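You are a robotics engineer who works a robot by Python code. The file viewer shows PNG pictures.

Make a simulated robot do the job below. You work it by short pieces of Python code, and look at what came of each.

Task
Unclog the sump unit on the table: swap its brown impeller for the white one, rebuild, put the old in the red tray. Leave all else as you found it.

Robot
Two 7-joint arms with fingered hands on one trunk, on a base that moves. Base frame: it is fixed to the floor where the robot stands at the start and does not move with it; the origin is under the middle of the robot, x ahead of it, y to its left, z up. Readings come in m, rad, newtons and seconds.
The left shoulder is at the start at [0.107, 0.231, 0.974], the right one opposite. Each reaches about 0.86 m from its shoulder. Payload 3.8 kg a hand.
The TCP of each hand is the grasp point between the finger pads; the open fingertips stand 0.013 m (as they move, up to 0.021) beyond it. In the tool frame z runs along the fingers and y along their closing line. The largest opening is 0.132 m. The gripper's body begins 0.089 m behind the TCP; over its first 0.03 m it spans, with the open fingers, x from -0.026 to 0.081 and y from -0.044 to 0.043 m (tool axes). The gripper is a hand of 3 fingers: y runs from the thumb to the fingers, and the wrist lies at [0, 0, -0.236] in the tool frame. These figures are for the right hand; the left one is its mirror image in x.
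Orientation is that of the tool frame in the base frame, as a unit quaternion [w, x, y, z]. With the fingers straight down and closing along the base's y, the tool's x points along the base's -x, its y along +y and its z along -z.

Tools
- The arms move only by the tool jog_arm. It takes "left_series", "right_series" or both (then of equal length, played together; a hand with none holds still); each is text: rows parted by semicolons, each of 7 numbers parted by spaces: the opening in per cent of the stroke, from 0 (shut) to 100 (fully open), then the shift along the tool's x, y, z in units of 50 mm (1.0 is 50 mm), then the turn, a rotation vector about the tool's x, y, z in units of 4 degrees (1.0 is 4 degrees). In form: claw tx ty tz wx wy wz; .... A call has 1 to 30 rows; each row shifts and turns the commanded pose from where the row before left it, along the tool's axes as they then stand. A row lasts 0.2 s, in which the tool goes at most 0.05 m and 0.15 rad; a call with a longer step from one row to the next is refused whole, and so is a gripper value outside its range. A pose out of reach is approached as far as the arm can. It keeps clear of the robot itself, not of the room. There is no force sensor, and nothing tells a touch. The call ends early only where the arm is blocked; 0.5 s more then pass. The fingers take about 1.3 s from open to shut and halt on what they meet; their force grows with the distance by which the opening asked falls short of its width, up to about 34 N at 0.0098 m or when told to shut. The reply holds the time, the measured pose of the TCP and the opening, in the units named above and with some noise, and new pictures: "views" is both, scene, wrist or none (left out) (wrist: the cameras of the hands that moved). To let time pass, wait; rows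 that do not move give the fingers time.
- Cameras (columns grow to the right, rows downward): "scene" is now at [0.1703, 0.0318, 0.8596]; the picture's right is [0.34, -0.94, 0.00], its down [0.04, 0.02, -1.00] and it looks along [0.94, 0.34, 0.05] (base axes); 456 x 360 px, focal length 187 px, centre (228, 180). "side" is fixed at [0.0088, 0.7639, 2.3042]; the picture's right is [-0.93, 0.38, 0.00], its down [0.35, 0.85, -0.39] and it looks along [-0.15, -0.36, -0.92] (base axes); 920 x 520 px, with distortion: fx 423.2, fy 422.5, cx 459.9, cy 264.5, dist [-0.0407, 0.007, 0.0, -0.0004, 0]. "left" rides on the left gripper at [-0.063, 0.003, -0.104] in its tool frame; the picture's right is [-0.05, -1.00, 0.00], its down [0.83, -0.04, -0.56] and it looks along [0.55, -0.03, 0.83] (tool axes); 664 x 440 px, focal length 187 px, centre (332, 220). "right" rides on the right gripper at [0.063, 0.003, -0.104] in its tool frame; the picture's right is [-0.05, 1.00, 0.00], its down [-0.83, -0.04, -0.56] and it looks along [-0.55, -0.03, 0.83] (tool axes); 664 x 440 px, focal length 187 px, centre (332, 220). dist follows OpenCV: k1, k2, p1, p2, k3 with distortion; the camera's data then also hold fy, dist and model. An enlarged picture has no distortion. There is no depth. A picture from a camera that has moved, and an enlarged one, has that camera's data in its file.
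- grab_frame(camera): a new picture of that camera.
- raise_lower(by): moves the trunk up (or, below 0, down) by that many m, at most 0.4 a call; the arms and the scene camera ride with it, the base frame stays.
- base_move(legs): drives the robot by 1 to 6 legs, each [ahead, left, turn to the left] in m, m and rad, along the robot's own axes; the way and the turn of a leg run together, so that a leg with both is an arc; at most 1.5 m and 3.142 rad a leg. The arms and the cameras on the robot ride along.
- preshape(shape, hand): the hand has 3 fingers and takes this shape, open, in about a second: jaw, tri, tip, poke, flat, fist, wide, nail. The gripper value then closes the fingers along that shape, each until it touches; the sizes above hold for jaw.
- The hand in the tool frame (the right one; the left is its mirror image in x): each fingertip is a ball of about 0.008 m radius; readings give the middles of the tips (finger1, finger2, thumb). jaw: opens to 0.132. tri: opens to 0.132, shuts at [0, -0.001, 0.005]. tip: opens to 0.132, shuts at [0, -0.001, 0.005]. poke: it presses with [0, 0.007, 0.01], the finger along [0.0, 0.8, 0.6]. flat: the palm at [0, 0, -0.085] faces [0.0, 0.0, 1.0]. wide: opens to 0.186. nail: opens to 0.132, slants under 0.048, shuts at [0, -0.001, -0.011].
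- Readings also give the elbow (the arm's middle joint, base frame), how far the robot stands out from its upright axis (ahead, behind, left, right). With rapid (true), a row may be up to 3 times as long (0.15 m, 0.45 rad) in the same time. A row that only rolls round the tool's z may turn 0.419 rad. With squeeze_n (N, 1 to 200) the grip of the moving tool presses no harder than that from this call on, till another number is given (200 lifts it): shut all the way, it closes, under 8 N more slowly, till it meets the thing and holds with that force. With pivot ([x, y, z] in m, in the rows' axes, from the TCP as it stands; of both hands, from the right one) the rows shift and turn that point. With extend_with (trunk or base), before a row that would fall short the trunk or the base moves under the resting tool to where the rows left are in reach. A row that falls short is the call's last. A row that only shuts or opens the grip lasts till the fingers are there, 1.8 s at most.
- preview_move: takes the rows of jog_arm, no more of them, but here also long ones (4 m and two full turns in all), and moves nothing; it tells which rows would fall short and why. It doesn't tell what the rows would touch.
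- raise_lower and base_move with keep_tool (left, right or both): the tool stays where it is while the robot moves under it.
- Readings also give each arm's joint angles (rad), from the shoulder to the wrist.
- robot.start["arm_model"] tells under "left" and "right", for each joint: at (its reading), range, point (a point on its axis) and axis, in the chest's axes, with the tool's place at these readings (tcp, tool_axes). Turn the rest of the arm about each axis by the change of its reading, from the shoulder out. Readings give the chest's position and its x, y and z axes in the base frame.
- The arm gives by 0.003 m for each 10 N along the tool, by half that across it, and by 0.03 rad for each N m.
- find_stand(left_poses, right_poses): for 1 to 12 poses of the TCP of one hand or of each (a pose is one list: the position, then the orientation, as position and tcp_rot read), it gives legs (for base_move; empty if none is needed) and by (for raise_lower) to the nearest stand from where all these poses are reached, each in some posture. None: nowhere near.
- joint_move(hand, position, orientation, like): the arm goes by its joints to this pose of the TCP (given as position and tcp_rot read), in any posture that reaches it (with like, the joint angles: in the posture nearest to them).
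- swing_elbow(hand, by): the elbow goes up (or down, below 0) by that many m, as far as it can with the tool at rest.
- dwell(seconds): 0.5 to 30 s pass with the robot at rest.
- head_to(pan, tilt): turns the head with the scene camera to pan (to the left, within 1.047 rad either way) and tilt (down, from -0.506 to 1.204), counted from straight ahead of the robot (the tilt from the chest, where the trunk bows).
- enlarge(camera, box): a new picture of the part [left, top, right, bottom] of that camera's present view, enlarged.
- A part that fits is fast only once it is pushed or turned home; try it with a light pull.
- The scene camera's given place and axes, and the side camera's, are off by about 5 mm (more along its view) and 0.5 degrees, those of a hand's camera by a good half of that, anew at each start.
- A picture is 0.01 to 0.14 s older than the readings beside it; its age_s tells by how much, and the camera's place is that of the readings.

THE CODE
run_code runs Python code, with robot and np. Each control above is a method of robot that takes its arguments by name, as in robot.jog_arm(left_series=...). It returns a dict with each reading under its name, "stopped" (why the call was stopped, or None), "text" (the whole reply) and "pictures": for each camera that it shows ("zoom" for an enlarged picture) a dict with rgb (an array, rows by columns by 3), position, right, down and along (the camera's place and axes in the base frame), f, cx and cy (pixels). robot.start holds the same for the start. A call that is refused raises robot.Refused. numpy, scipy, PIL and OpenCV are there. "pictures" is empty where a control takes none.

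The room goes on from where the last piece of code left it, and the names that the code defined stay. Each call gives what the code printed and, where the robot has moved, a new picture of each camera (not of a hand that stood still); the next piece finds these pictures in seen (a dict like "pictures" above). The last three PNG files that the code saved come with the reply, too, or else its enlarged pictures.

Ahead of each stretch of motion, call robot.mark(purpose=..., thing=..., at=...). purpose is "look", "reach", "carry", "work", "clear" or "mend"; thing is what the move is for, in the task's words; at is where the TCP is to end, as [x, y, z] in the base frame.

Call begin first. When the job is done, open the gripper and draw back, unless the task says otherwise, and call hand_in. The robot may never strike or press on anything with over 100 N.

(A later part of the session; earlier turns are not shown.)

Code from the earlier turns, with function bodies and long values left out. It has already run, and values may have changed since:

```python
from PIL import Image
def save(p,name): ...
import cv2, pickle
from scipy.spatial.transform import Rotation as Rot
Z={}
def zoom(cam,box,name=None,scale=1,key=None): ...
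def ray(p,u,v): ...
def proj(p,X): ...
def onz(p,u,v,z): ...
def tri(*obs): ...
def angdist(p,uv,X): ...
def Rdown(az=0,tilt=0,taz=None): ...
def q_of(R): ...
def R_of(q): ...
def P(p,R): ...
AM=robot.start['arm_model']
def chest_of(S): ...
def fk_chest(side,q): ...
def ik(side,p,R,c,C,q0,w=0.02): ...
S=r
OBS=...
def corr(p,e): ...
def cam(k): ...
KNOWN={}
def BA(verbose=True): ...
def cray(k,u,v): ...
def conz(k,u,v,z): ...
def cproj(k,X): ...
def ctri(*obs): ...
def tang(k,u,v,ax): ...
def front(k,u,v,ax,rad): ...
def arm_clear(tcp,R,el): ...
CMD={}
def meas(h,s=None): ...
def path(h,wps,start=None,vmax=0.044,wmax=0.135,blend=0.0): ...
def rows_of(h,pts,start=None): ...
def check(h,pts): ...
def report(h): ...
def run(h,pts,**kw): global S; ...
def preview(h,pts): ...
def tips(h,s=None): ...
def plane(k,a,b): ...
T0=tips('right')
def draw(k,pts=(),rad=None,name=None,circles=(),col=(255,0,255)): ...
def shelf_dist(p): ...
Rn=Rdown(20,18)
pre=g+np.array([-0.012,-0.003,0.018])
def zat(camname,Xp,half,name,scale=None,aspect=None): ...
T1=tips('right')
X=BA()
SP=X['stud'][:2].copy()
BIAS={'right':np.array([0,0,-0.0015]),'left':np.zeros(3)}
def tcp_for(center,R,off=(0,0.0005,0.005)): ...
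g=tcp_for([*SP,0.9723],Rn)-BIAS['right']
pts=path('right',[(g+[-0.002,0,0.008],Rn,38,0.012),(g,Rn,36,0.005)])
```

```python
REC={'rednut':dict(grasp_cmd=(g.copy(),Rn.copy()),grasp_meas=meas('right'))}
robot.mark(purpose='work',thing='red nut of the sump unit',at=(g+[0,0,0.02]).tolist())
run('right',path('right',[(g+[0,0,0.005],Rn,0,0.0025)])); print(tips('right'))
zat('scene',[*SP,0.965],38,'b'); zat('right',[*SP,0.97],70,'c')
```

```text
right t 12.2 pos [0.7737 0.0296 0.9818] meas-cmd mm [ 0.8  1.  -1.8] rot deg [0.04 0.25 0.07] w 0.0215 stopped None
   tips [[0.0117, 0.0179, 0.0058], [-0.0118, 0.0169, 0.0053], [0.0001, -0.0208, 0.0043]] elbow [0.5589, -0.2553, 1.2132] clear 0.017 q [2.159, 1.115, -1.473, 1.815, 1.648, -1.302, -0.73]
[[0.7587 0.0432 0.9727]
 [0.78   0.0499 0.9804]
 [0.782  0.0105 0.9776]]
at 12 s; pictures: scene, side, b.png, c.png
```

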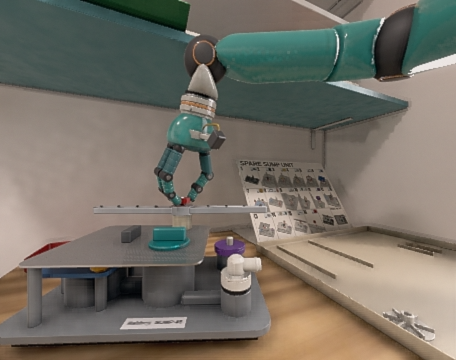

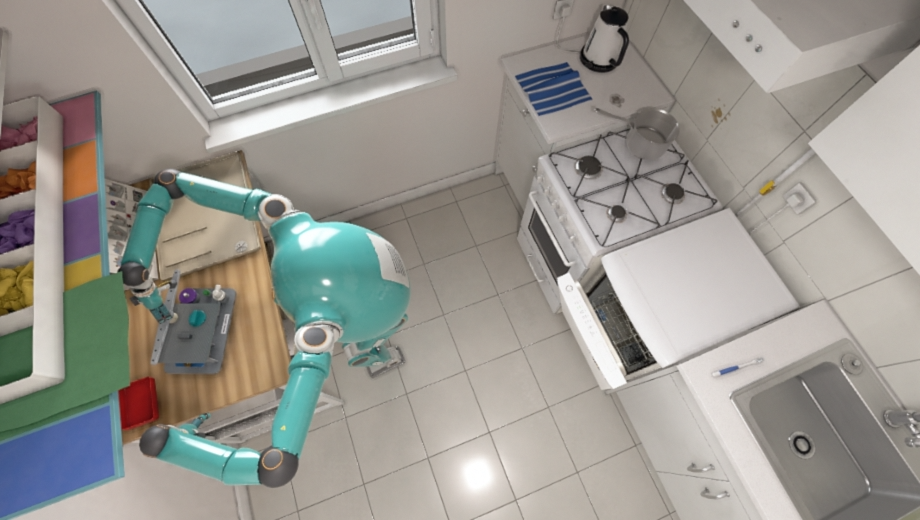

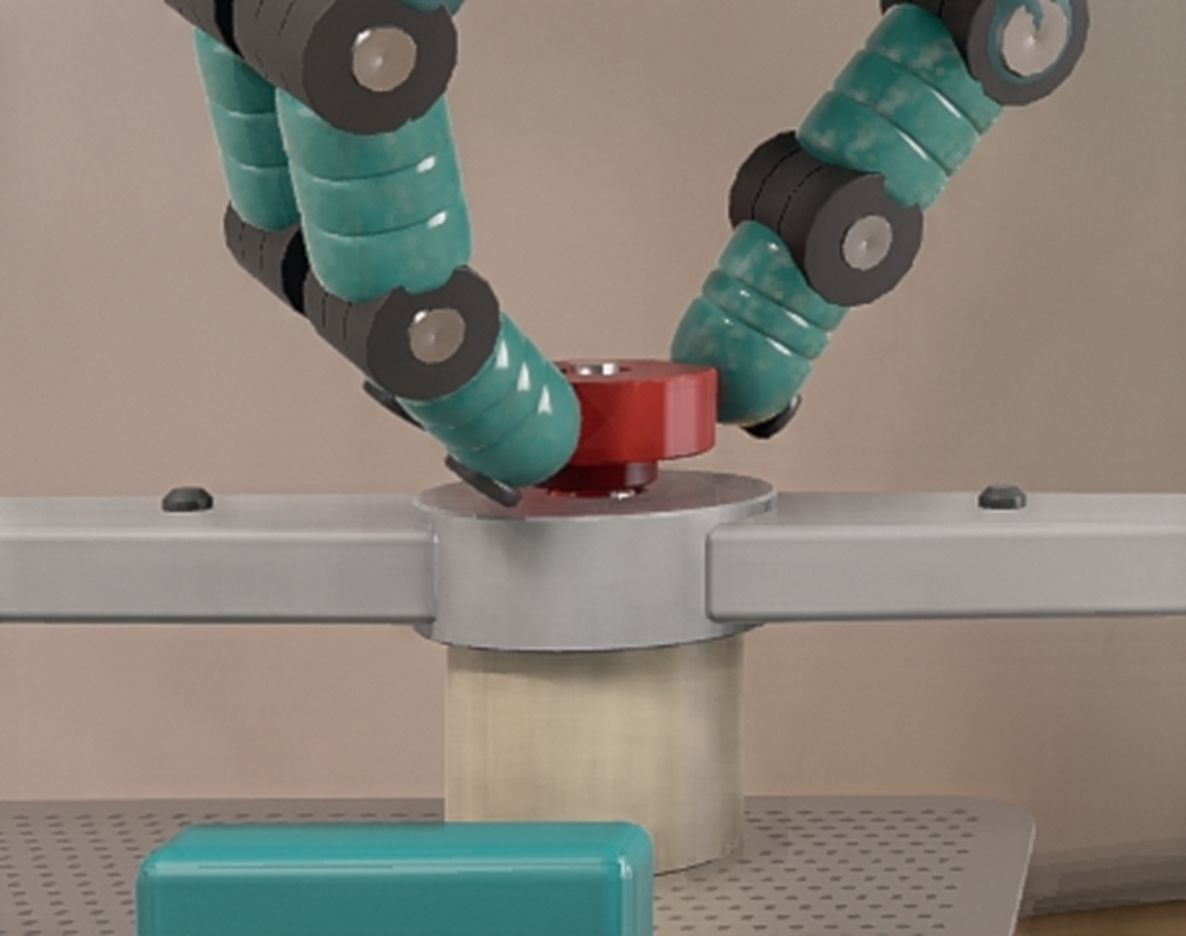

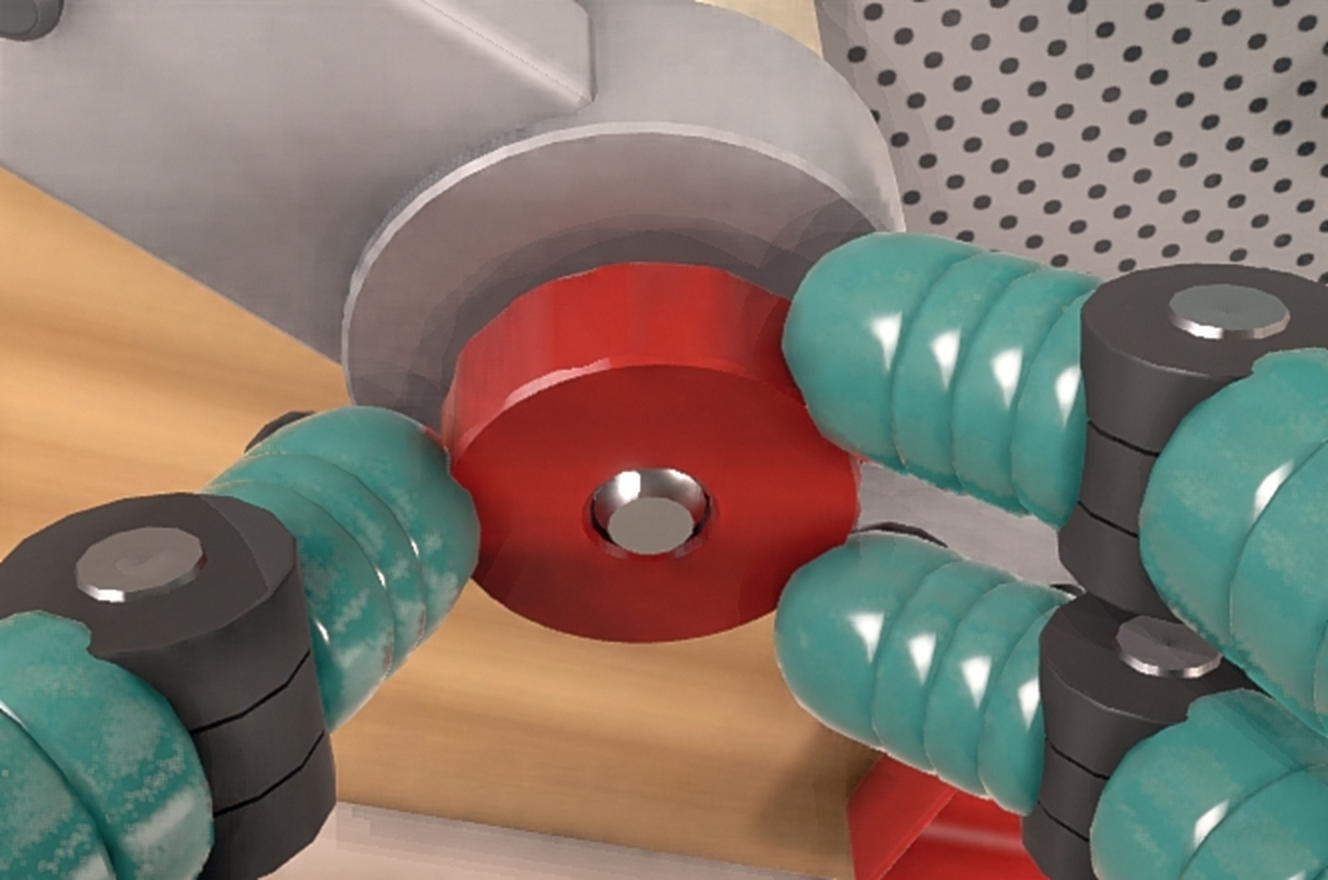

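```python
def about(axis_xy,p,R,deg,dz=0.0):
    Q=Rot.from_euler('z',deg,degrees=True).as_matrix(); c=np.array([axis_xy[0],axis_xy[1],0.])
    return c+Q@(p-c)+[0,0,dz],Q@R
def arc(axis_xy,p,R,deg,dz=0.0,g=0,g0=None,step=7.5):
    n=int(np.ceil(abs(deg)/step)); g0=g if g0 is None else g0
    return [(*about(axis_xy,p,R,deg*i/n,dz*i/n),g0+(g-g0)*i/n) for i in range(1,n+1)]
g1=g+[-0.0005,0,-0.001]
pts=[(g1,Rn,0)]+arc(SP,g1,Rn,50,0.0,0)
check('right',pts)
run('right',pts,squeeze_n=18); print(tips('right'))
zat('scene',[*SP,0.965],38,'b'); zat('right',[*SP,0.97],70,'c')
```

```text
rows 8 shelf clearance 0.011 at row 7 ik err 0.0001 q [ 2.03  1.14 -1.36  1.66  1.88 -1.29 -1.82] elbow [ 0.559 -0.271  1.187]
right t 14.2 pos [0.7736 0.029  0.9809] meas-cmd mm [-0.2  1.4  3.3] rot deg [ 0.19  0.06 -0.35] w 0.0212 stopped None
   tips [[0.0116, 0.0168, 0.0045], [-0.0122, 0.015, 0.0038], [0.0003, -0.0202, 0.0043]] elbow [0.5621, -0.2691, 1.1865] clear 0.008 q [2.009, 1.133, -1.33, 1.655, 1.868, -1.306, -1.815]
[[0.7545 0.0258 0.973 ]
 [0.764  0.0462 0.9811]
 [0.7929 0.023  0.9767]]
at 14 s; pictures: scene, right, side, b.png, c.png
```

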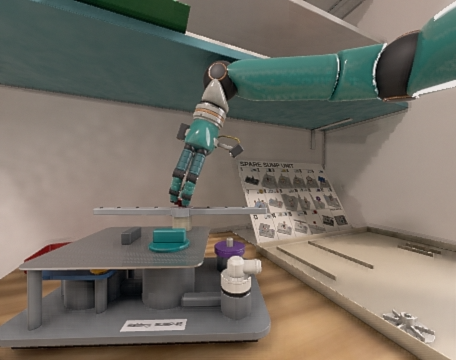

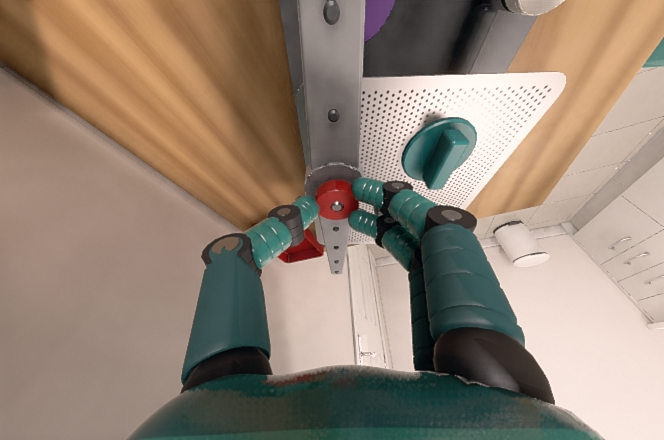

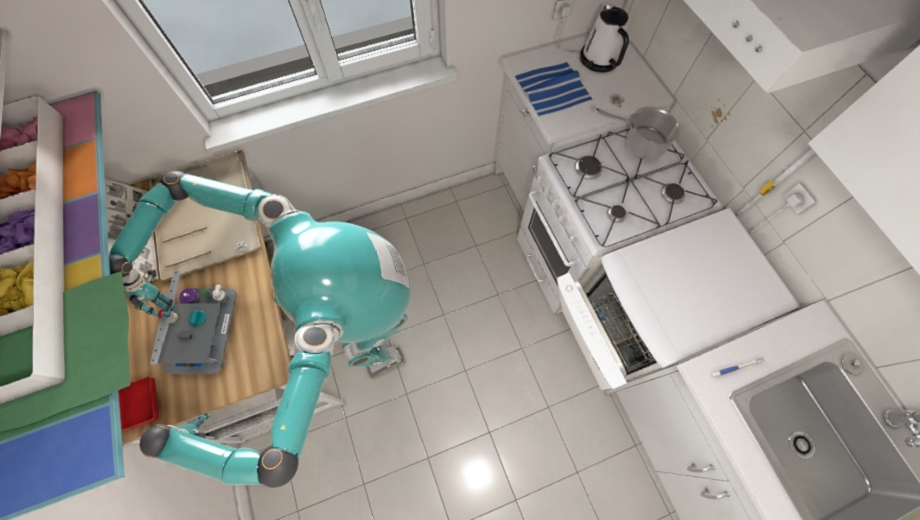

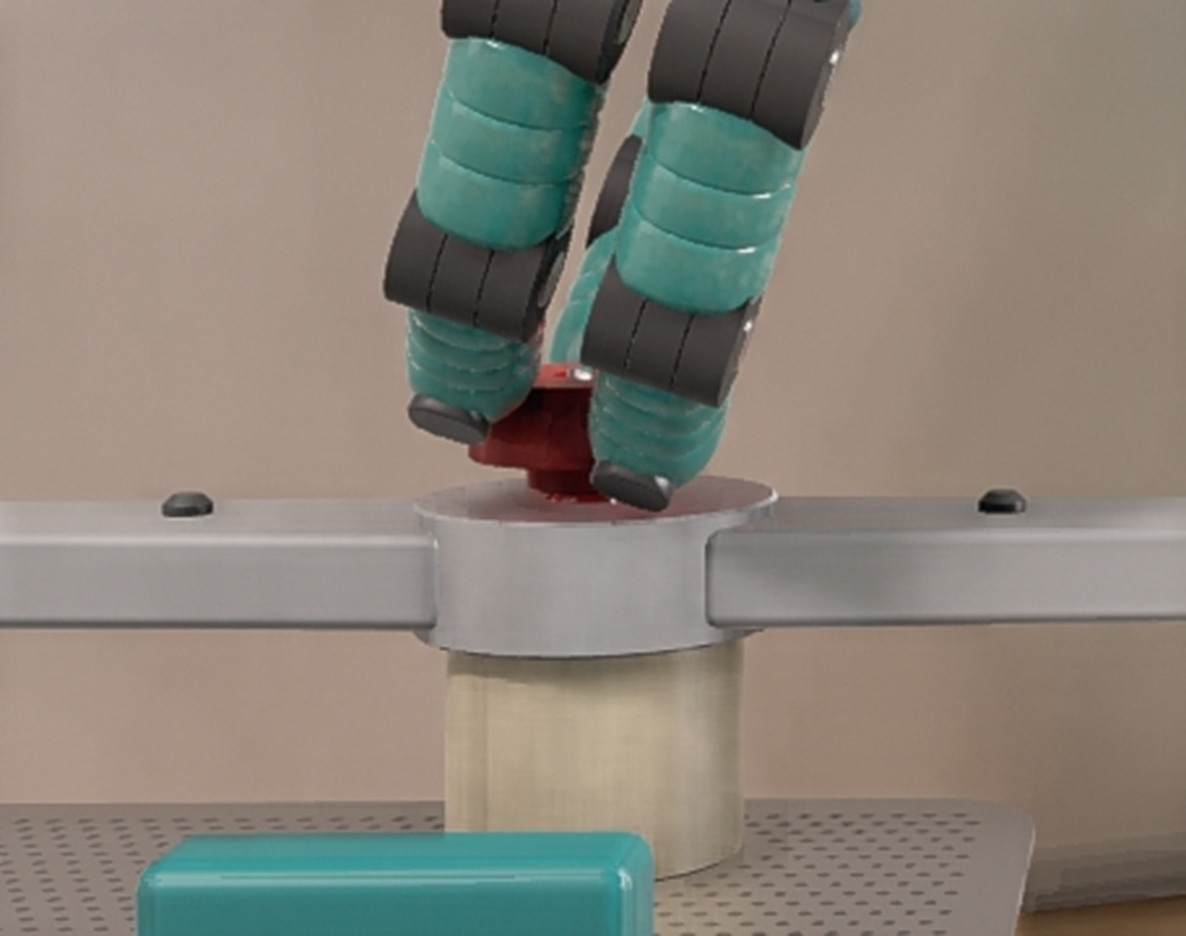

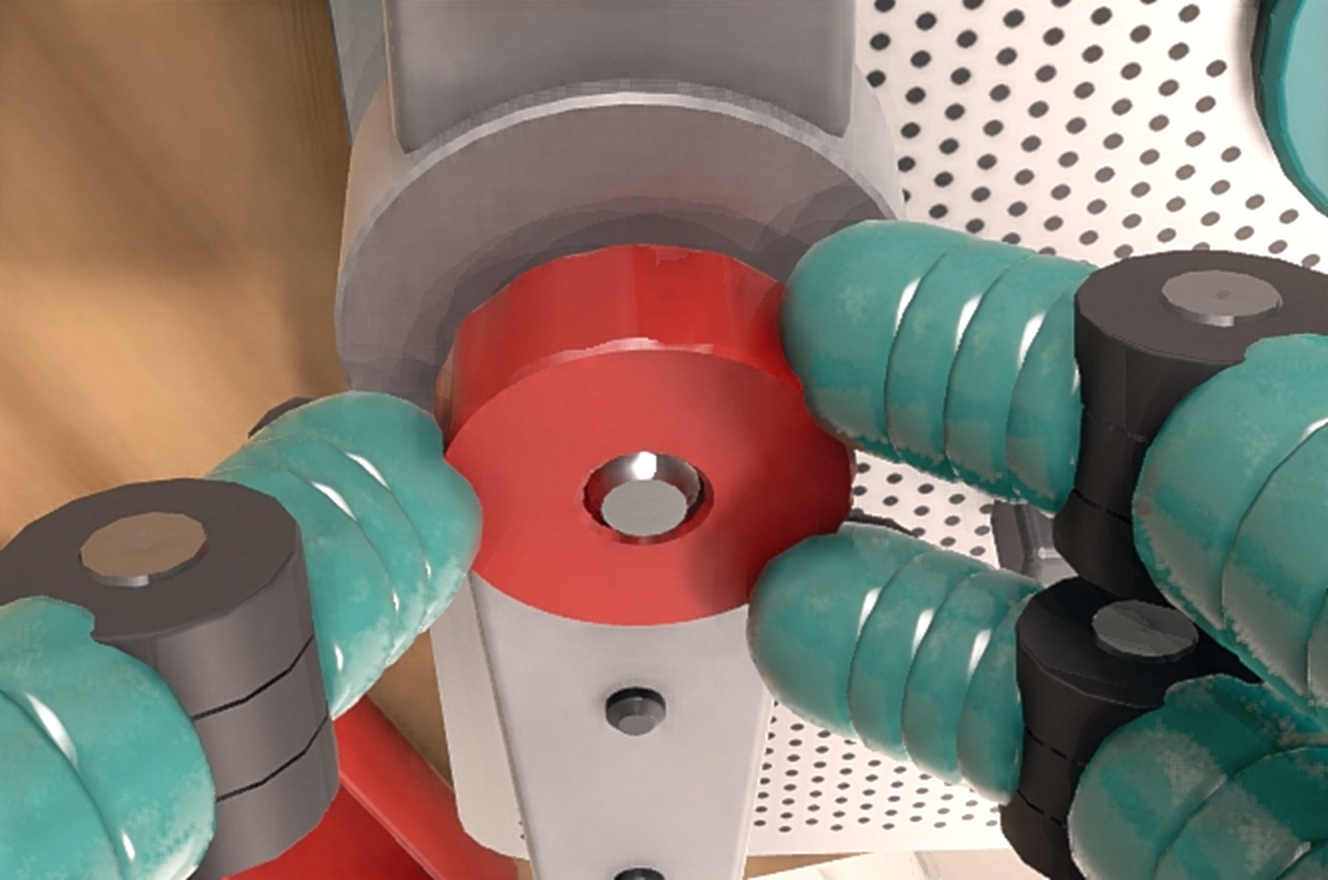

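```python
def crops(items,name,k=4):
    ims=[Image.fromarray(Z[a]['rgb']).crop(b).resize(((b[2]-b[0])*k,(b[3]-b[1])*k),Image.BICUBIC) for a,b in items]
    W=sum(i.width for i in ims);H=max(i.height for i in ims); o=Image.new('RGB',(W,H)); x=0
    for i in ims: o.paste(i,(x,0)); x+=i.width
    o.save(name+'.png')
crops([('a',(460,340,640,540)),('b',(460,340,640,540))],'cmp')
for k in ('a','b'):
    im=Z[k]['rgb'].astype(float); red=im[...,0]-im[...,1]; gy=im.mean(-1)
    print(k,Z[k]['position'],'nut bottom',[ (u,440+int(np.argmax(-np.diff(red[440:475,u])))) for u in (485,495,505,515)],'hub bottom',[(u,630+int(np.argmin(gy[630:680,u]))) for u in (500,550,600)],'nut top',[(u,350+int(np.argmax(np.diff(red[350:390,u])))) for u in (548,552)])
```

```text
a [0.4032 0.1021 1.0085] nut bottom [(485, 457), (495, 460), (505, 462), (515, 461)] hub bottom [(500, 654), (550, 656), (600, 654)] nut top [(548, 363), (552, 363)]
b [0.4033 0.102  1.0107] nut bottom [(485, 462), (495, 464), (505, 465), (515, 464)] hub bottom [(500, 657), (550, 659), (600, 657)] nut top [(548, 363), (552, 363)]
at 14 s; pictures: cmp.png
```

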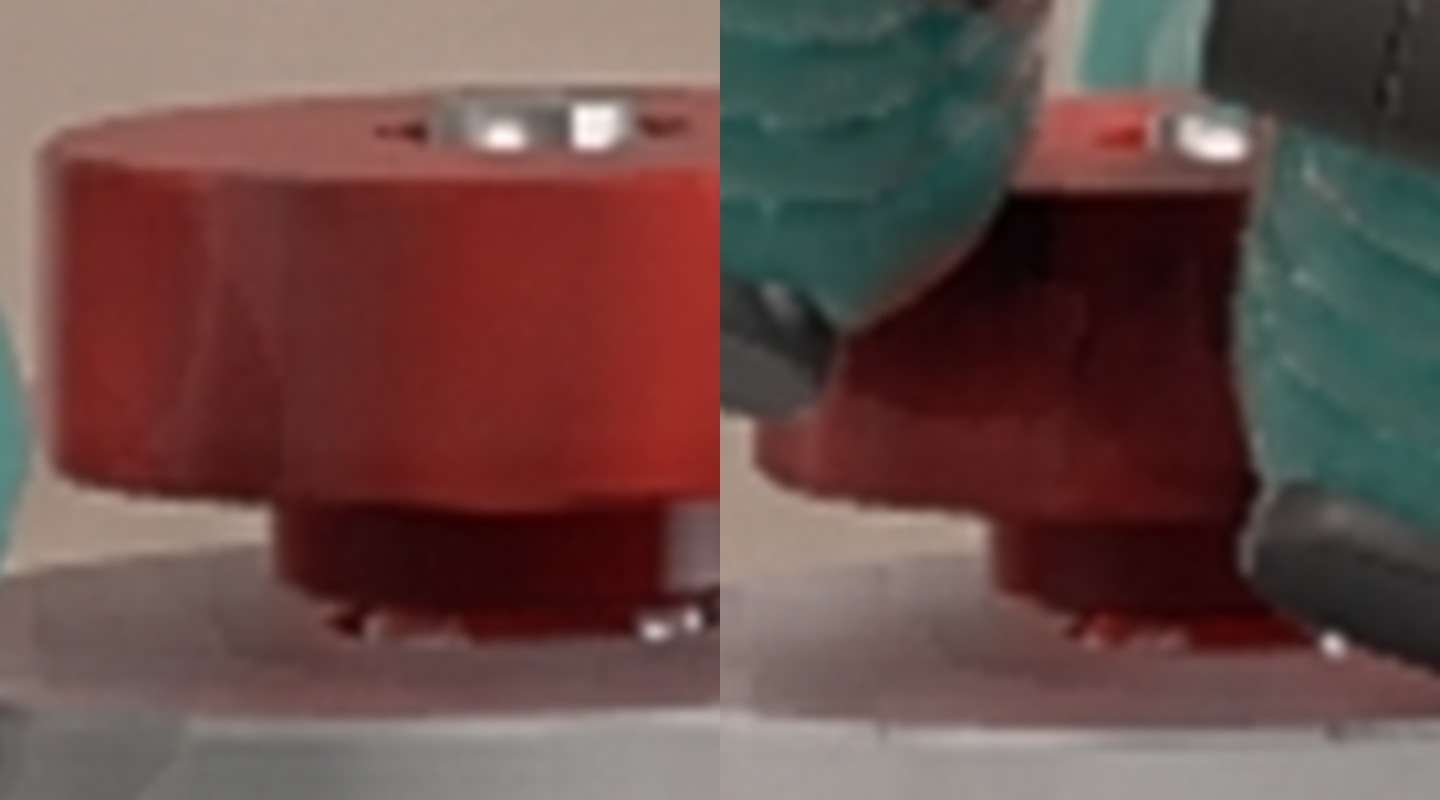

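```python
from scipy.ndimage import map_coordinates
def topview(k,c,z,half,n=500):
    xs=np.linspace(half,-half,n); Xg,Yg=np.meshgrid(xs,xs,indexing='ij')
    uv=cproj(k,np.c_[c[0]+Xg.ravel(),c[1]+Yg.ravel(),np.full(n*n,z)])
    return cv2.remap(Z[k]['rgb'],uv[:,0].reshape(n,n).astype(np.float32)-0.5,uv[:,1].reshape(n,n).astype(np.float32)-0.5,cv2.INTER_CUBIC)
zat('right',[*SP,0.97],45,'c2')
Image.fromarray(np.hstack([topview('r5',SP,0.9665,0.022,700),topview('c2',SP,0.9665,0.022,700)])).save('cmp.png')
def lobes(k,z,a0,a1):
    ph=np.radians(np.arange(a0,a1,1.0)); rr=np.linspace(0.012,0.018,121); out=[]
    im=Z[k]['rgb'].astype(float); red=(im[...,0]-im[...,1])/(im.sum(-1)+10)
    for a in ph:
        uv=cproj(k,np.c_[SP[0]+rr*np.cos(a),SP[1]+rr*np.sin(a),np.full(len(rr),z)])
        s=map_coordinates(red,[uv[:,1],uv[:,0]],order=1); th=(s[:10].mean()+s[-10:].mean())/2
        out.append(rr[0]+np.sum(np.clip((s-s[-10:].mean())/(s[:20].mean()-s[-10:].mean()),0,1)>0.5)*0.00005)
    out=np.array(out); out-=np.polyval(np.polyfit(ph,out,2),ph)
    print(k,[(n,round(float(np.abs(np.mean(out*np.exp(-1j*n*ph)))*1000),3),round(float(np.degrees(-np.angle(np.mean(out*np.exp(-1j*n*ph))))/n%(360/n)),1)) for n in (8,10,12,14,16,18,20)])
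lobes('r5',0.9665,150,255); lobes('c2',0.9665,215,305)
```

```text
r5 [(8, 0.037, 9.1), (10, 0.026, 14.6), (12, 0.048, 25.3), (14, 0.059, 0.2), (16, 0.016, 5.8), (18, 0.017, 12.7), (20, 0.007, 7.3)]
c2 [(8, 0.034, 5.1), (10, 0.02, 24.5), (12, 0.034, 12.4), (14, 0.06, 24.0), (16, 0.05, 9.4), (18, 0.013, 18.4), (20, 0.012, 14.4)]
at 14 s; pictures: c2.png, cmp.png
```

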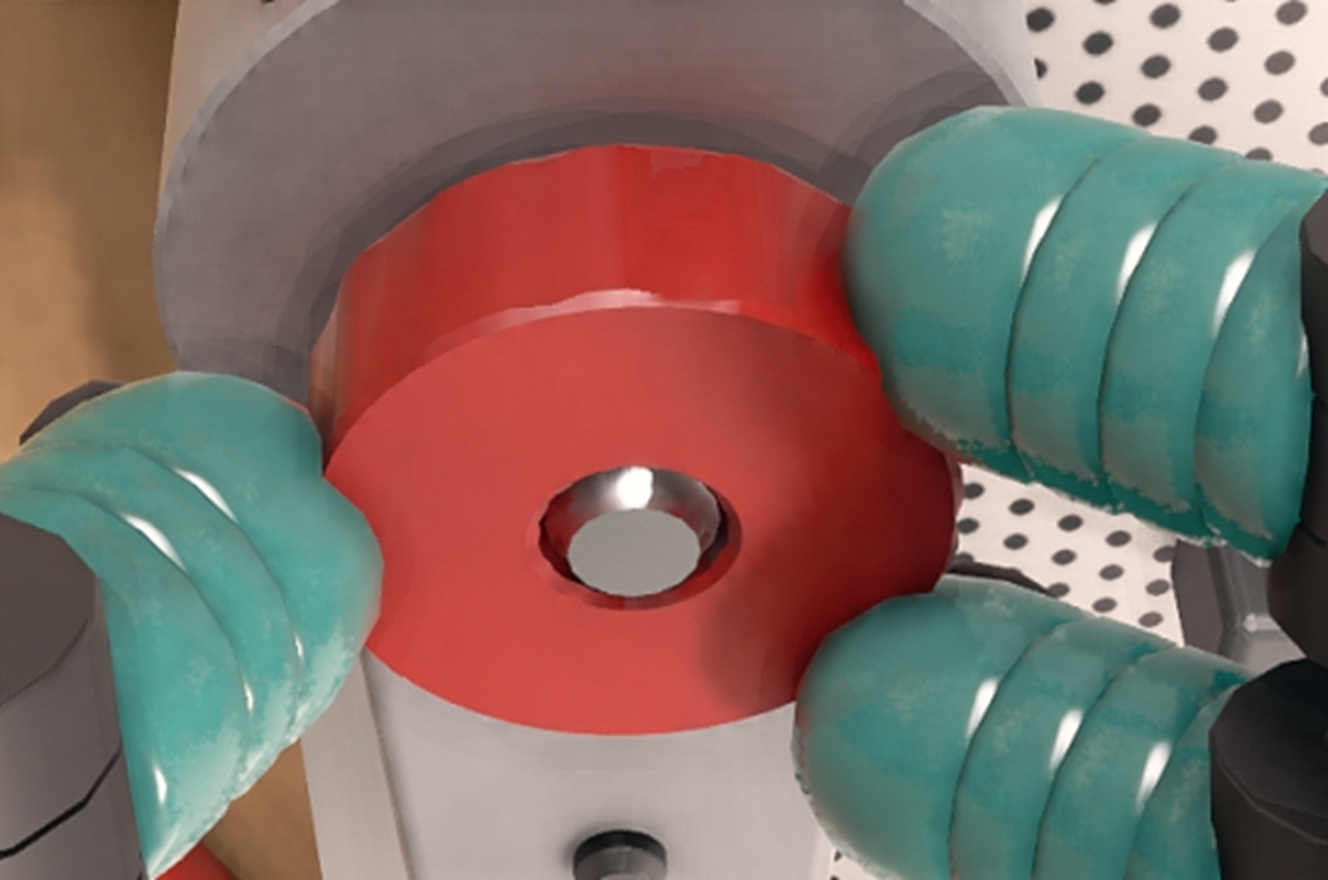

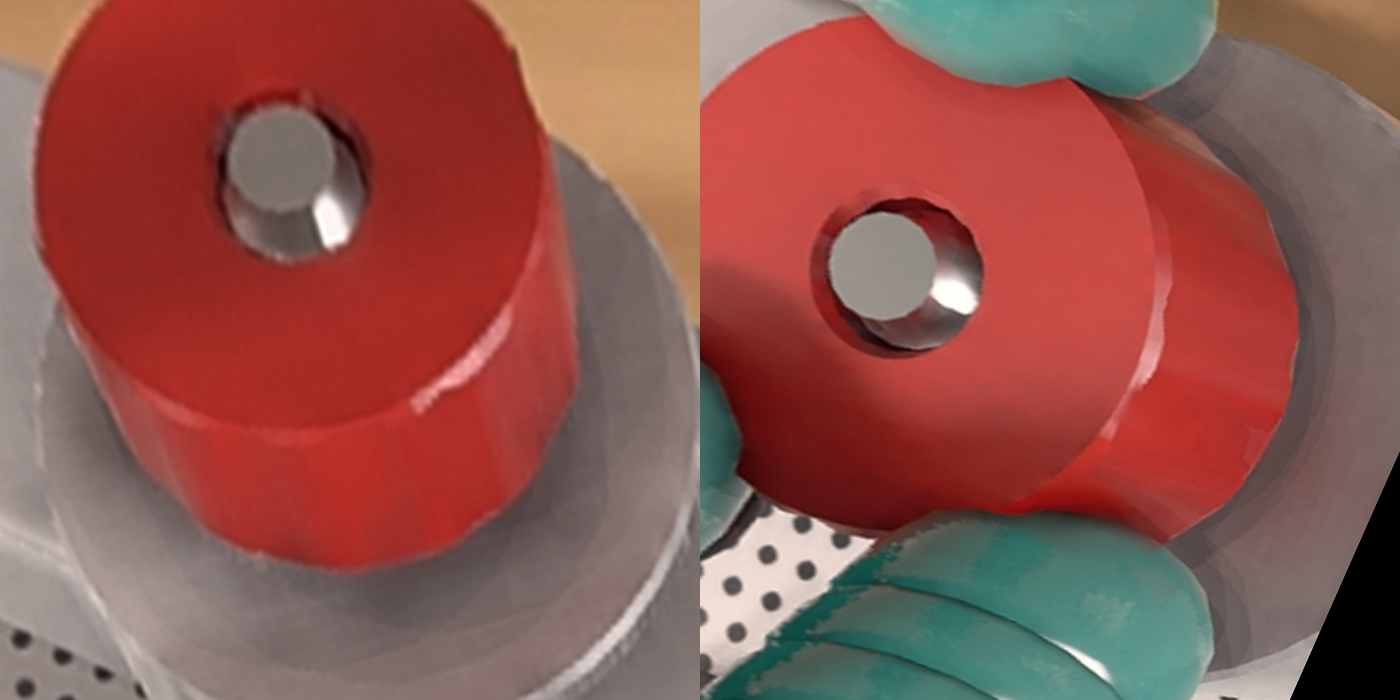

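```python
robot.mark(purpose='mend',thing='red nut of the sump unit',at=g.tolist())
def nutpose(ax,zc,az,tilt,off=(0,0.0005,0.005)):
    R=Rdown(az,tilt); return tcp_for([ax[0],ax[1],zc],R,off),R
p,R=CMD['right']
pts=[(p+[0,0,0.002],R,34)]*2
for az in np.linspace(70,7,10)[1:]:
    pts.append((*nutpose(SP,0.976,az,18-2*(70-az)/63),34))
pts+=[(*nutpose(SP,0.974,7,16),33),(*nutpose(SP,0.9722,7,16),32)]
check('right',pts); run('right',pts); print(tips('right'))
zat('scene',[*SP,0.965],38,'a')
```

```text
rows 13 shelf clearance 0.007 at row 3 ik err 0.0000 q [ 2.17  1.06 -1.49  1.79  1.63 -1.36 -0.48] elbow [ 0.568 -0.243  1.217]
right t 16.9 pos [0.773  0.0319 0.9797] meas-cmd mm [0.1 3.  2.7] rot deg [ 0.16 -0.01  0.09] w 0.0424 stopped None
   tips [[0.0119, 0.0289, 0.0055], [-0.0122, 0.03, 0.0063], [-0.0003, -0.0309, 0.0037]] elbow [0.5679, -0.2422, 1.2202] clear 0.016 q [2.194, 1.063, -1.508, 1.785, 1.641, -1.358, -0.485]
[[0.7596 0.0594 0.9712]
 [0.7827 0.0633 0.9771]
 [0.7781 0.0014 0.9761]]
at 17 s; pictures: scene, right, side, a.png
```

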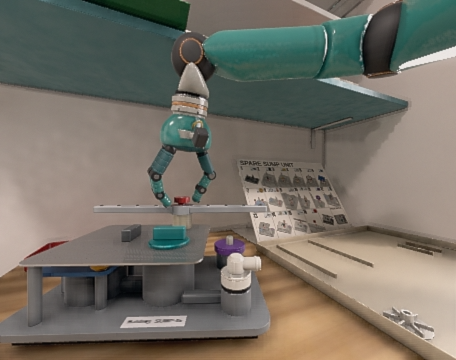

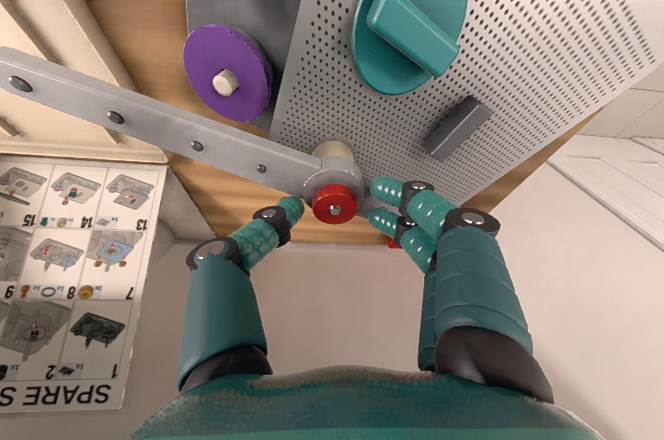

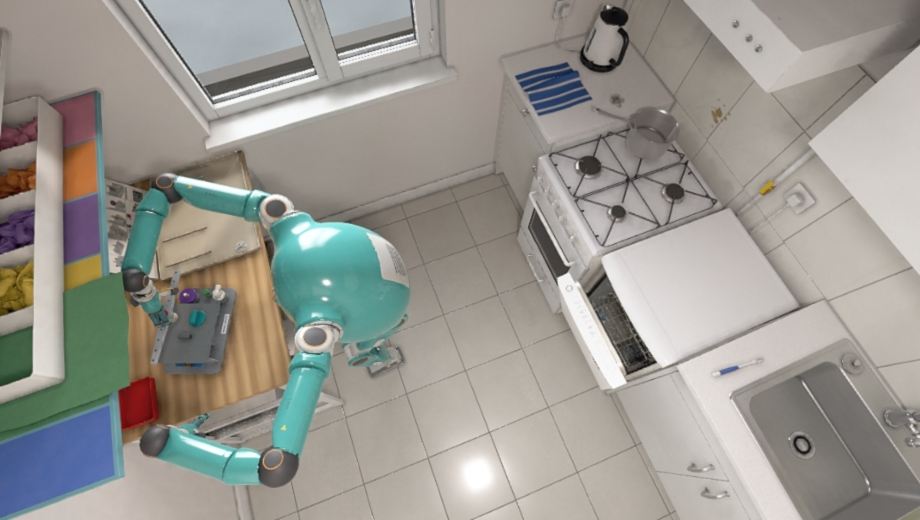

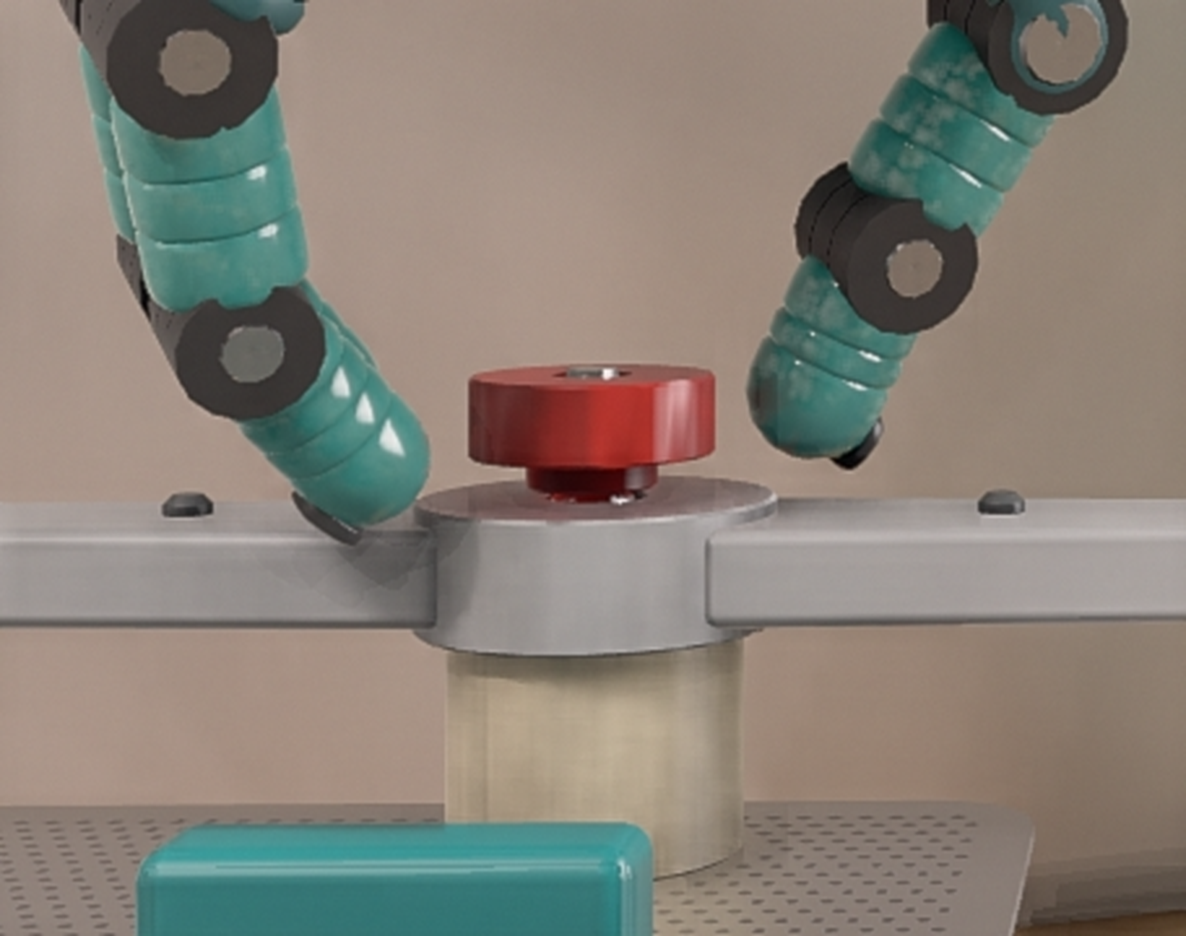

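```python
draw('a',tips('right'),0.008,circles=[([*SP,0.9761],0.015)])
zat('right',[*SP,0.97],70,'c'); draw('c',tips('right'),0.008,circles=[([*SP,0.9761],0.015)])
print(S['chest position'],S['chest axes'],S['robot x, y, heading'],S['trunk travel left (down, up)'])
for i in range(4):
    r=robot.grab_frame(camera='right'); print({k:r.get(k) for k in ('t','right_position','right_tcp_rot','chest position')},r['pictures']['right']['position'])
c,C=chest_of(S); print(c+C@fk_chest('right',S['right_joint angles'])[0])
```

```text
[0.2517, 0.1392, 1.1022] [[0.9158, 0.0028, -0.4016], [-0.003, 1.0, 0.0001], [0.4016, 0.0012, 0.9158]] [0.2174, 0.1408, 0.0] [-0.402, 0.079]
{'t': None, 'right_position': None, 'right_tcp_rot': None, 'chest position': None} [0.684  0.0241 1.061 ]
{'t': None, 'right_position': None, 'right_tcp_rot': None, 'chest position': None} [0.684  0.0241 1.061 ]
{'t': None, 'right_position': None, 'right_tcp_rot': None, 'chest position': None} [0.684  0.0241 1.061 ]
{'t': None, 'right_position': None, 'right_tcp_rot': None, 'chest position': None} [0.684  0.0241 1.061 ]
[0.7733 0.03   0.978 ]
at 17 s; pictures: a.png, c.png
```

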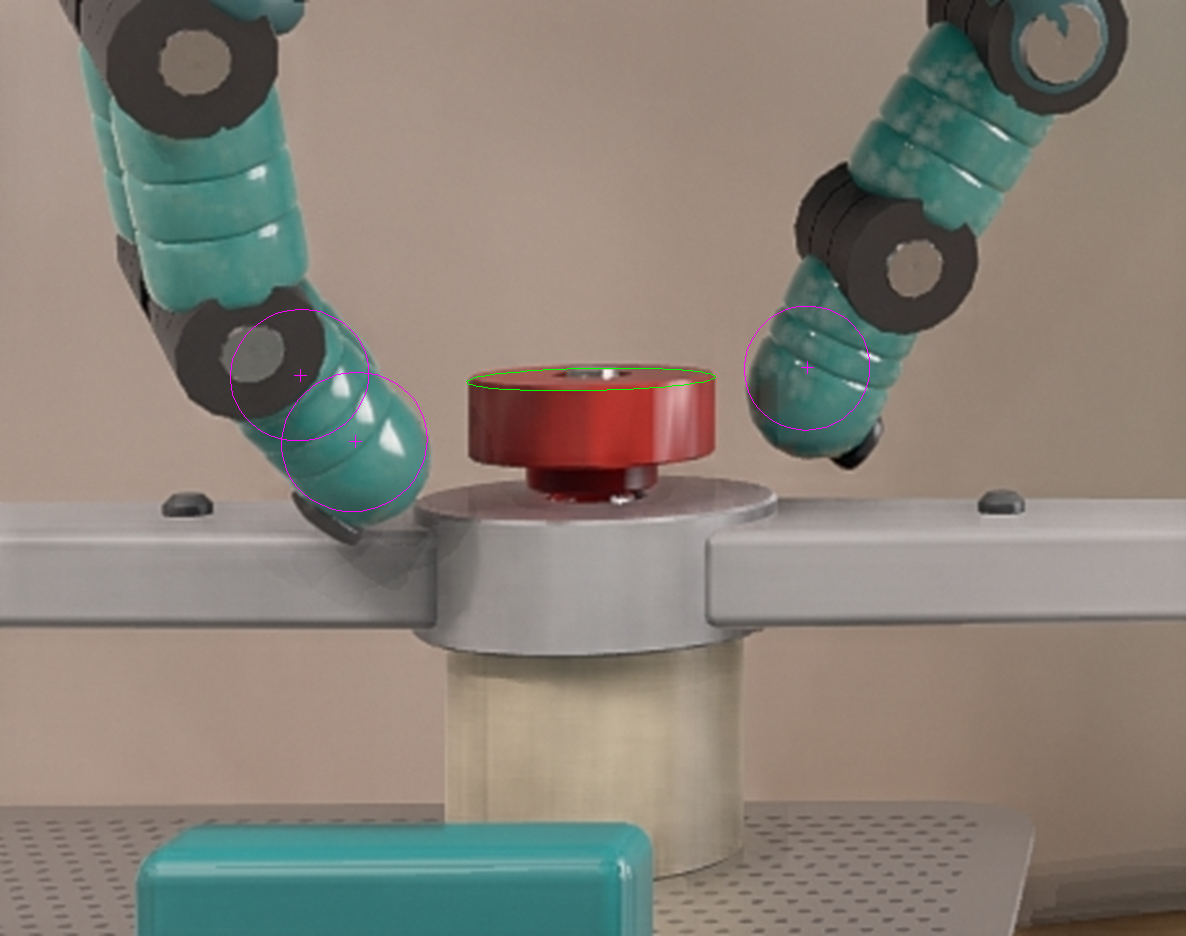

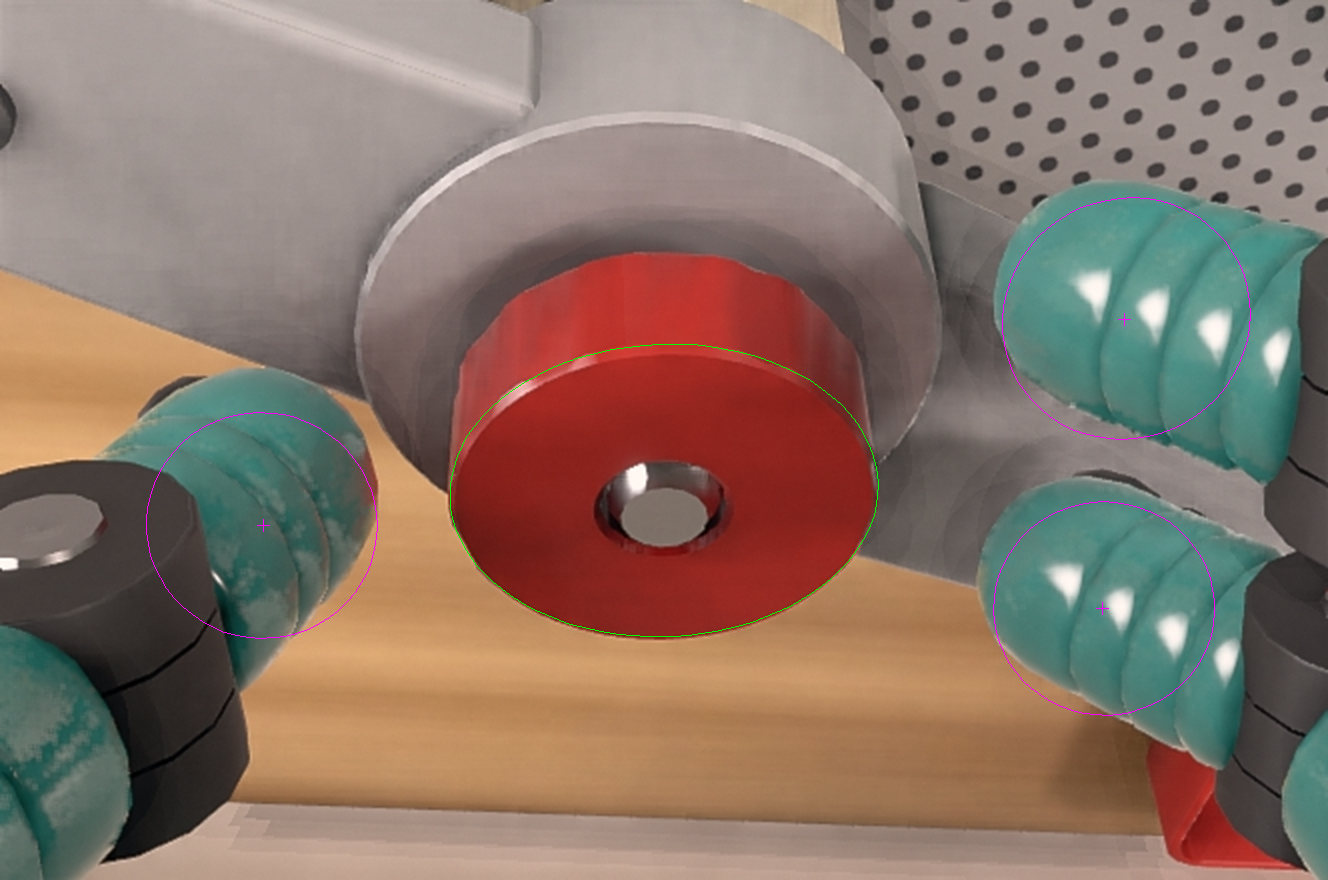

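```python
def camB(p):
    B=np.array([p['right'],p['down'],p['along']]).T; U,_,Vt=np.linalg.svd(B); return np.array(p['position']),U@Vt
def mount(tp,tR,p):
    cp,B=camB(p); return tR.T@(cp-np.array(tp)),tR.T@B
cs,Cs=chest_of(robot.start)
M=[]
for h,k in (('right','right0'),('left','left0')):
    pp,RR,_,_=fk_chest(h,AM[h]['at']); m=mount(cs+Cs@pp,Cs@RR,Z[k]); print(h,'model',m[0],'\n',m[1].T)
    m=mount(*meas(h,robot.start),Z[k]); print(h,'reading',m[0],'\n',m[1].T)
for tp,tR,k in [([0.5812,0.0544,1.0994],R_of([0,-0.001,1,0]),'r2'),([0.7581,0.0262,0.9975],Rot.from_rotvec(np.radians([0.13,0.38,0.09])).as_matrix()@Rn,'r5'),([0.7736,0.029,0.9809],Rot.from_rotvec(np.radians([0.19,0.06,-0.35])).as_matrix()@Rdown(70,18),'c2'),(*meas('right'),'c')]:
    m=mount(tp,tR,Z[k]); print(k,m[0],m[1].T.ravel())
m=mount(*CMD['right'],Z['c']); print('cmd',m[0],m[1].T.ravel())
```

```text
right model [ 0.063   0.0034 -0.1036] 
 [[-0.0515  0.9987  0.0005]
 [-0.8307 -0.0426 -0.5549]
 [-0.5542 -0.029   0.8318]]
right reading [ 0.0622  0.0046 -0.1043] 
 [[-0.0513  0.9987  0.0013]
 [-0.8305 -0.0419 -0.5555]
 [-0.5547 -0.0296  0.8315]]
left model [-0.0625  0.0014 -0.1032] 
 [[-0.0511 -0.9987  0.0023]
 [ 0.8301 -0.0437 -0.5558]
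 [ 0.5551 -0.0265  0.8313]]
left reading [-0.0624  0.0012 -0.1035] 
 [[-0.0512 -0.9987  0.0001]
 [ 0.8302 -0.0426 -0.5558]
 [ 0.5551 -0.0283  0.8313]]
r2 [ 0.0622  0.0054 -0.1044] [-0.0526  0.9986 -0.002  -0.8305 -0.0449 -0.5552 -0.5546 -0.0276  0.8317]
r5 [ 0.0616  0.0049 -0.1043] [-0.051   0.9987  0.0002 -0.8294 -0.0422 -0.5571 -0.5564 -0.0285  0.8304]
c2 [ 0.0629  0.0026 -0.1038] [-0.0507  0.9987 -0.0013 -0.8296 -0.0429 -0.5566 -0.556  -0.0272  0.8307]
c [ 0.0634  0.0035 -0.1028] [-0.05    0.9987  0.0012 -0.8303 -0.0409 -0.5558 -0.555  -0.0288  0.8313]
cmd [ 0.0622  0.006  -0.1052] [-0.0493  0.9988 -0.0019 -0.8301 -0.042  -0.556  -0.5554 -0.0258  0.8312]
at 17 s; pictures: none, as the robot has not moved
```

```python
def orth(B): U,_,Vt=np.linalg.svd(B); return U@Vt
MT={'right':(np.array([0.0627,0.003,-0.1038]),orth(np.array([[-0.0512,0.9987,0],[-0.8303,-0.0426,-0.5557],[-0.555,-0.0285,0.8314]]).T)),
    'left':(np.array([-0.0627,0.003,-0.1038]),orth(np.array([[-0.0512,-0.9987,0],[0.8303,-0.0426,-0.5557],[0.555,-0.0285,0.8314]]).T))}
def tcp_cam(h,p=None):
    p=p or robot.grab_frame(camera=h)['pictures'][h]
    cp,B=camB(p); R=B@MT[h][1].T; return cp-R@MT[h][0],R
def tipsn(pose,w):
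    p,R=pose; return p+np.array([[0.012,w/2+0.008,0.005],[-0.012,w/2+0.008,0.005],[0,-w/2-0.009,0.0045]])@R.T
Z['r7']=Z['c']; Z['h10']=Z['a']; Z['r8']=Z['c2']
for n,t in zip(('f1a','f2a','tha'),tipsn(tcp_cam('right',Z['r4']),0.132)): KNOWN[n]=(t,0.001)
for n,t in zip(('f1b','f2b','thb'),tipsn(tcp_cam('right',Z['r5']),0.0585)): KNOWN[n]=(t,0.001)
for n,t in zip(('f1c','f2c','thc'),tipsn(tcp_cam('right',Z['r7']),0.0425)): KNOWN[n]=(t,0.001)
OBS['r7']=dict(stud=(664,517),f1c=(1117,302),f2c=(1090,585),thc=(250,492))
OBS['h10']=dict(stud=(592,370),f1c=(360,457),thc=(816,392))
OBS['r8']=dict(stud=(634,552))
X=BA()
for n in KNOWN: print(n,(X[n]-KNOWN[n][0])*1000)
print(tcp_cam('right')[0],meas('right')[0],CMD['right'][0])
```

```text
rms 0.6785159624513436
side [-0.0006 -0.0004  0.0026  0.002  -0.0005  0.002 ] [0.0028 0.0029 0.0038 0.0021 0.0022 0.0023]
scene [ 0.001  -0.0041  0.0051 -0.0005  0.0032 -0.0017] [0.0006 0.0009 0.0007 0.0023 0.0015 0.0018]
right [-0.0029  0.0002 -0.0006 -0.0063  0.0018 -0.0006] [0.0004 0.0005 0.0005 0.0015 0.0015 0.0017]
left [ 0.  0. -0.  0. -0.  0.] [0.0018 0.0018 0.003  0.003  0.003  0.003 ]
s0 [-0.     -0.      0.      0.0001 -0.      0.0001]
r0 [ 0.      0.0001  0.     -0.0003  0.0003  0.0007]
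h0 [ 0.0001  0.0001  0.     -0.0006  0.0001 -0.0003]
h3 [-0.      0.     -0.0001 -0.0001 -0.0002 -0.    ]
h5 [-0.0001 -0.      0.0004  0.0004 -0.      0.0002]
r2 [ 0.     -0.     -0.0002 -0.0001 -0.0001 -0.0003]
r6 [-0.      0.0001  0.0001 -0.0002 -0.0001 -0.    ]
r5 [-0.0002 -0.0003 -0.0002  0.0002 -0.0001 -0.0002]
h9 [-0.0001 -0.     -0.0001 -0.0001 -0.     -0.0001]
h8 [ 0.0001 -0.     -0.0001  0.0002  0.0001  0.0001]
r4 [ 0.0001 -0.      0.0001  0.0003  0.0001 -0.    ]
r7 [-0.     -0.0003  0.0001  0.0003 -0.     -0.0001]
h10 [ 0.     -0.     -0.      0.0001  0.0002  0.0001]
r8 [ 0.0001  0.0011  0.     -0.0004  0.0001  0.    ]
el [ 0.6234 -0.0103  0.9143] [0.0007 0.0005 0.0005]
f1a [0.57   0.131  1.0955] [0.0005 0.0005 0.0005]
f1b [0.7367 0.0592 0.9902] [0.0005 0.0005 0.0005]
f1c [0.7594 0.0609 0.9704] [0.0004 0.0004 0.0004]
f2a [0.5931 0.1308 1.0952] [0.0005 0.0005 0.0005]
f2b [0.7579 0.067  0.997 ] [0.0008 0.0007 0.0008]
f2c [0.7811 0.0639 0.9768] [0.0009 0.0006 0.0008]
fl [ 0.7295 -0.0498  0.9043] [0.0006 0.0005 0.0006]
gr [ 0.6682 -0.0425  0.8846] [0.0008 0.0005 0.0007]
h1 [ 0.7175 -0.1092  0.9616] [0.0007 0.0005 0.0006]
h2 [ 0.7296 -0.0797  0.9615] [0.0006 0.0005 0.0006]
h3 [ 0.7428 -0.0471  0.9615] [0.0005 0.0005 0.0006]
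h4 [ 0.7554 -0.0147  0.9619] [0.0005 0.0004 0.0005]
h5 [0.7927 0.078  0.962 ] [0.0006 0.0004 0.0005]
h6 [0.8063 0.1105 0.9617] [0.0008 0.0005 0.0006]
h7 [0.8192 0.143  0.962 ] [0.0008 0.0005 0.0006]
h8 [0.8308 0.1724 0.9621] [0.0008 0.0005 0.0006]
l1 [0.6321 0.0518 0.8485] [0.0007 0.0005 0.0006]
l2 [0.6174 0.0574 0.8483] [0.0006 0.0005 0.0006]
l3 [0.6436 0.1226 0.8482] [0.0007 0.0005 0.0007]
l4 [0.6574 0.1168 0.8491] [0.0008 0.0005 0.0007]
stud [0.7743 0.0316 0.978 ] [0.0004 0.0004 0.0004]
tha [ 0.5824 -0.0183  1.0958] [0.0005 0.0005 0.0005]
thb [ 0.7725 -0.0074  0.9938] [0.0005 0.0004 0.0005]
thc [0.7779 0.0023 0.9739] [0.0005 0.0004 0.0005]
f1a [0.4264 0.0082 0.3321]
f2a [-0.4914 -0.1339  0.1183]
tha [ 0.682  -0.2112  0.537 ]
f1b [ 0.3422 -0.6676 -0.0016]
f2b [ 0.0512 -0.7423 -0.5222]
thb [-0.3563 -0.3176 -0.2685]
f1c [ 0.5378  0.8003 -0.0434]
f2c [-0.6353  1.0007 -0.2699]
thc [ 0.2754 -0.1526 -0.2677]
[0.7726 0.0323 0.9785] [0.773  0.0319 0.9797] [0.7729 0.0289 0.977 ]
at 17 s; pictures: none, as the robot has not moved
```

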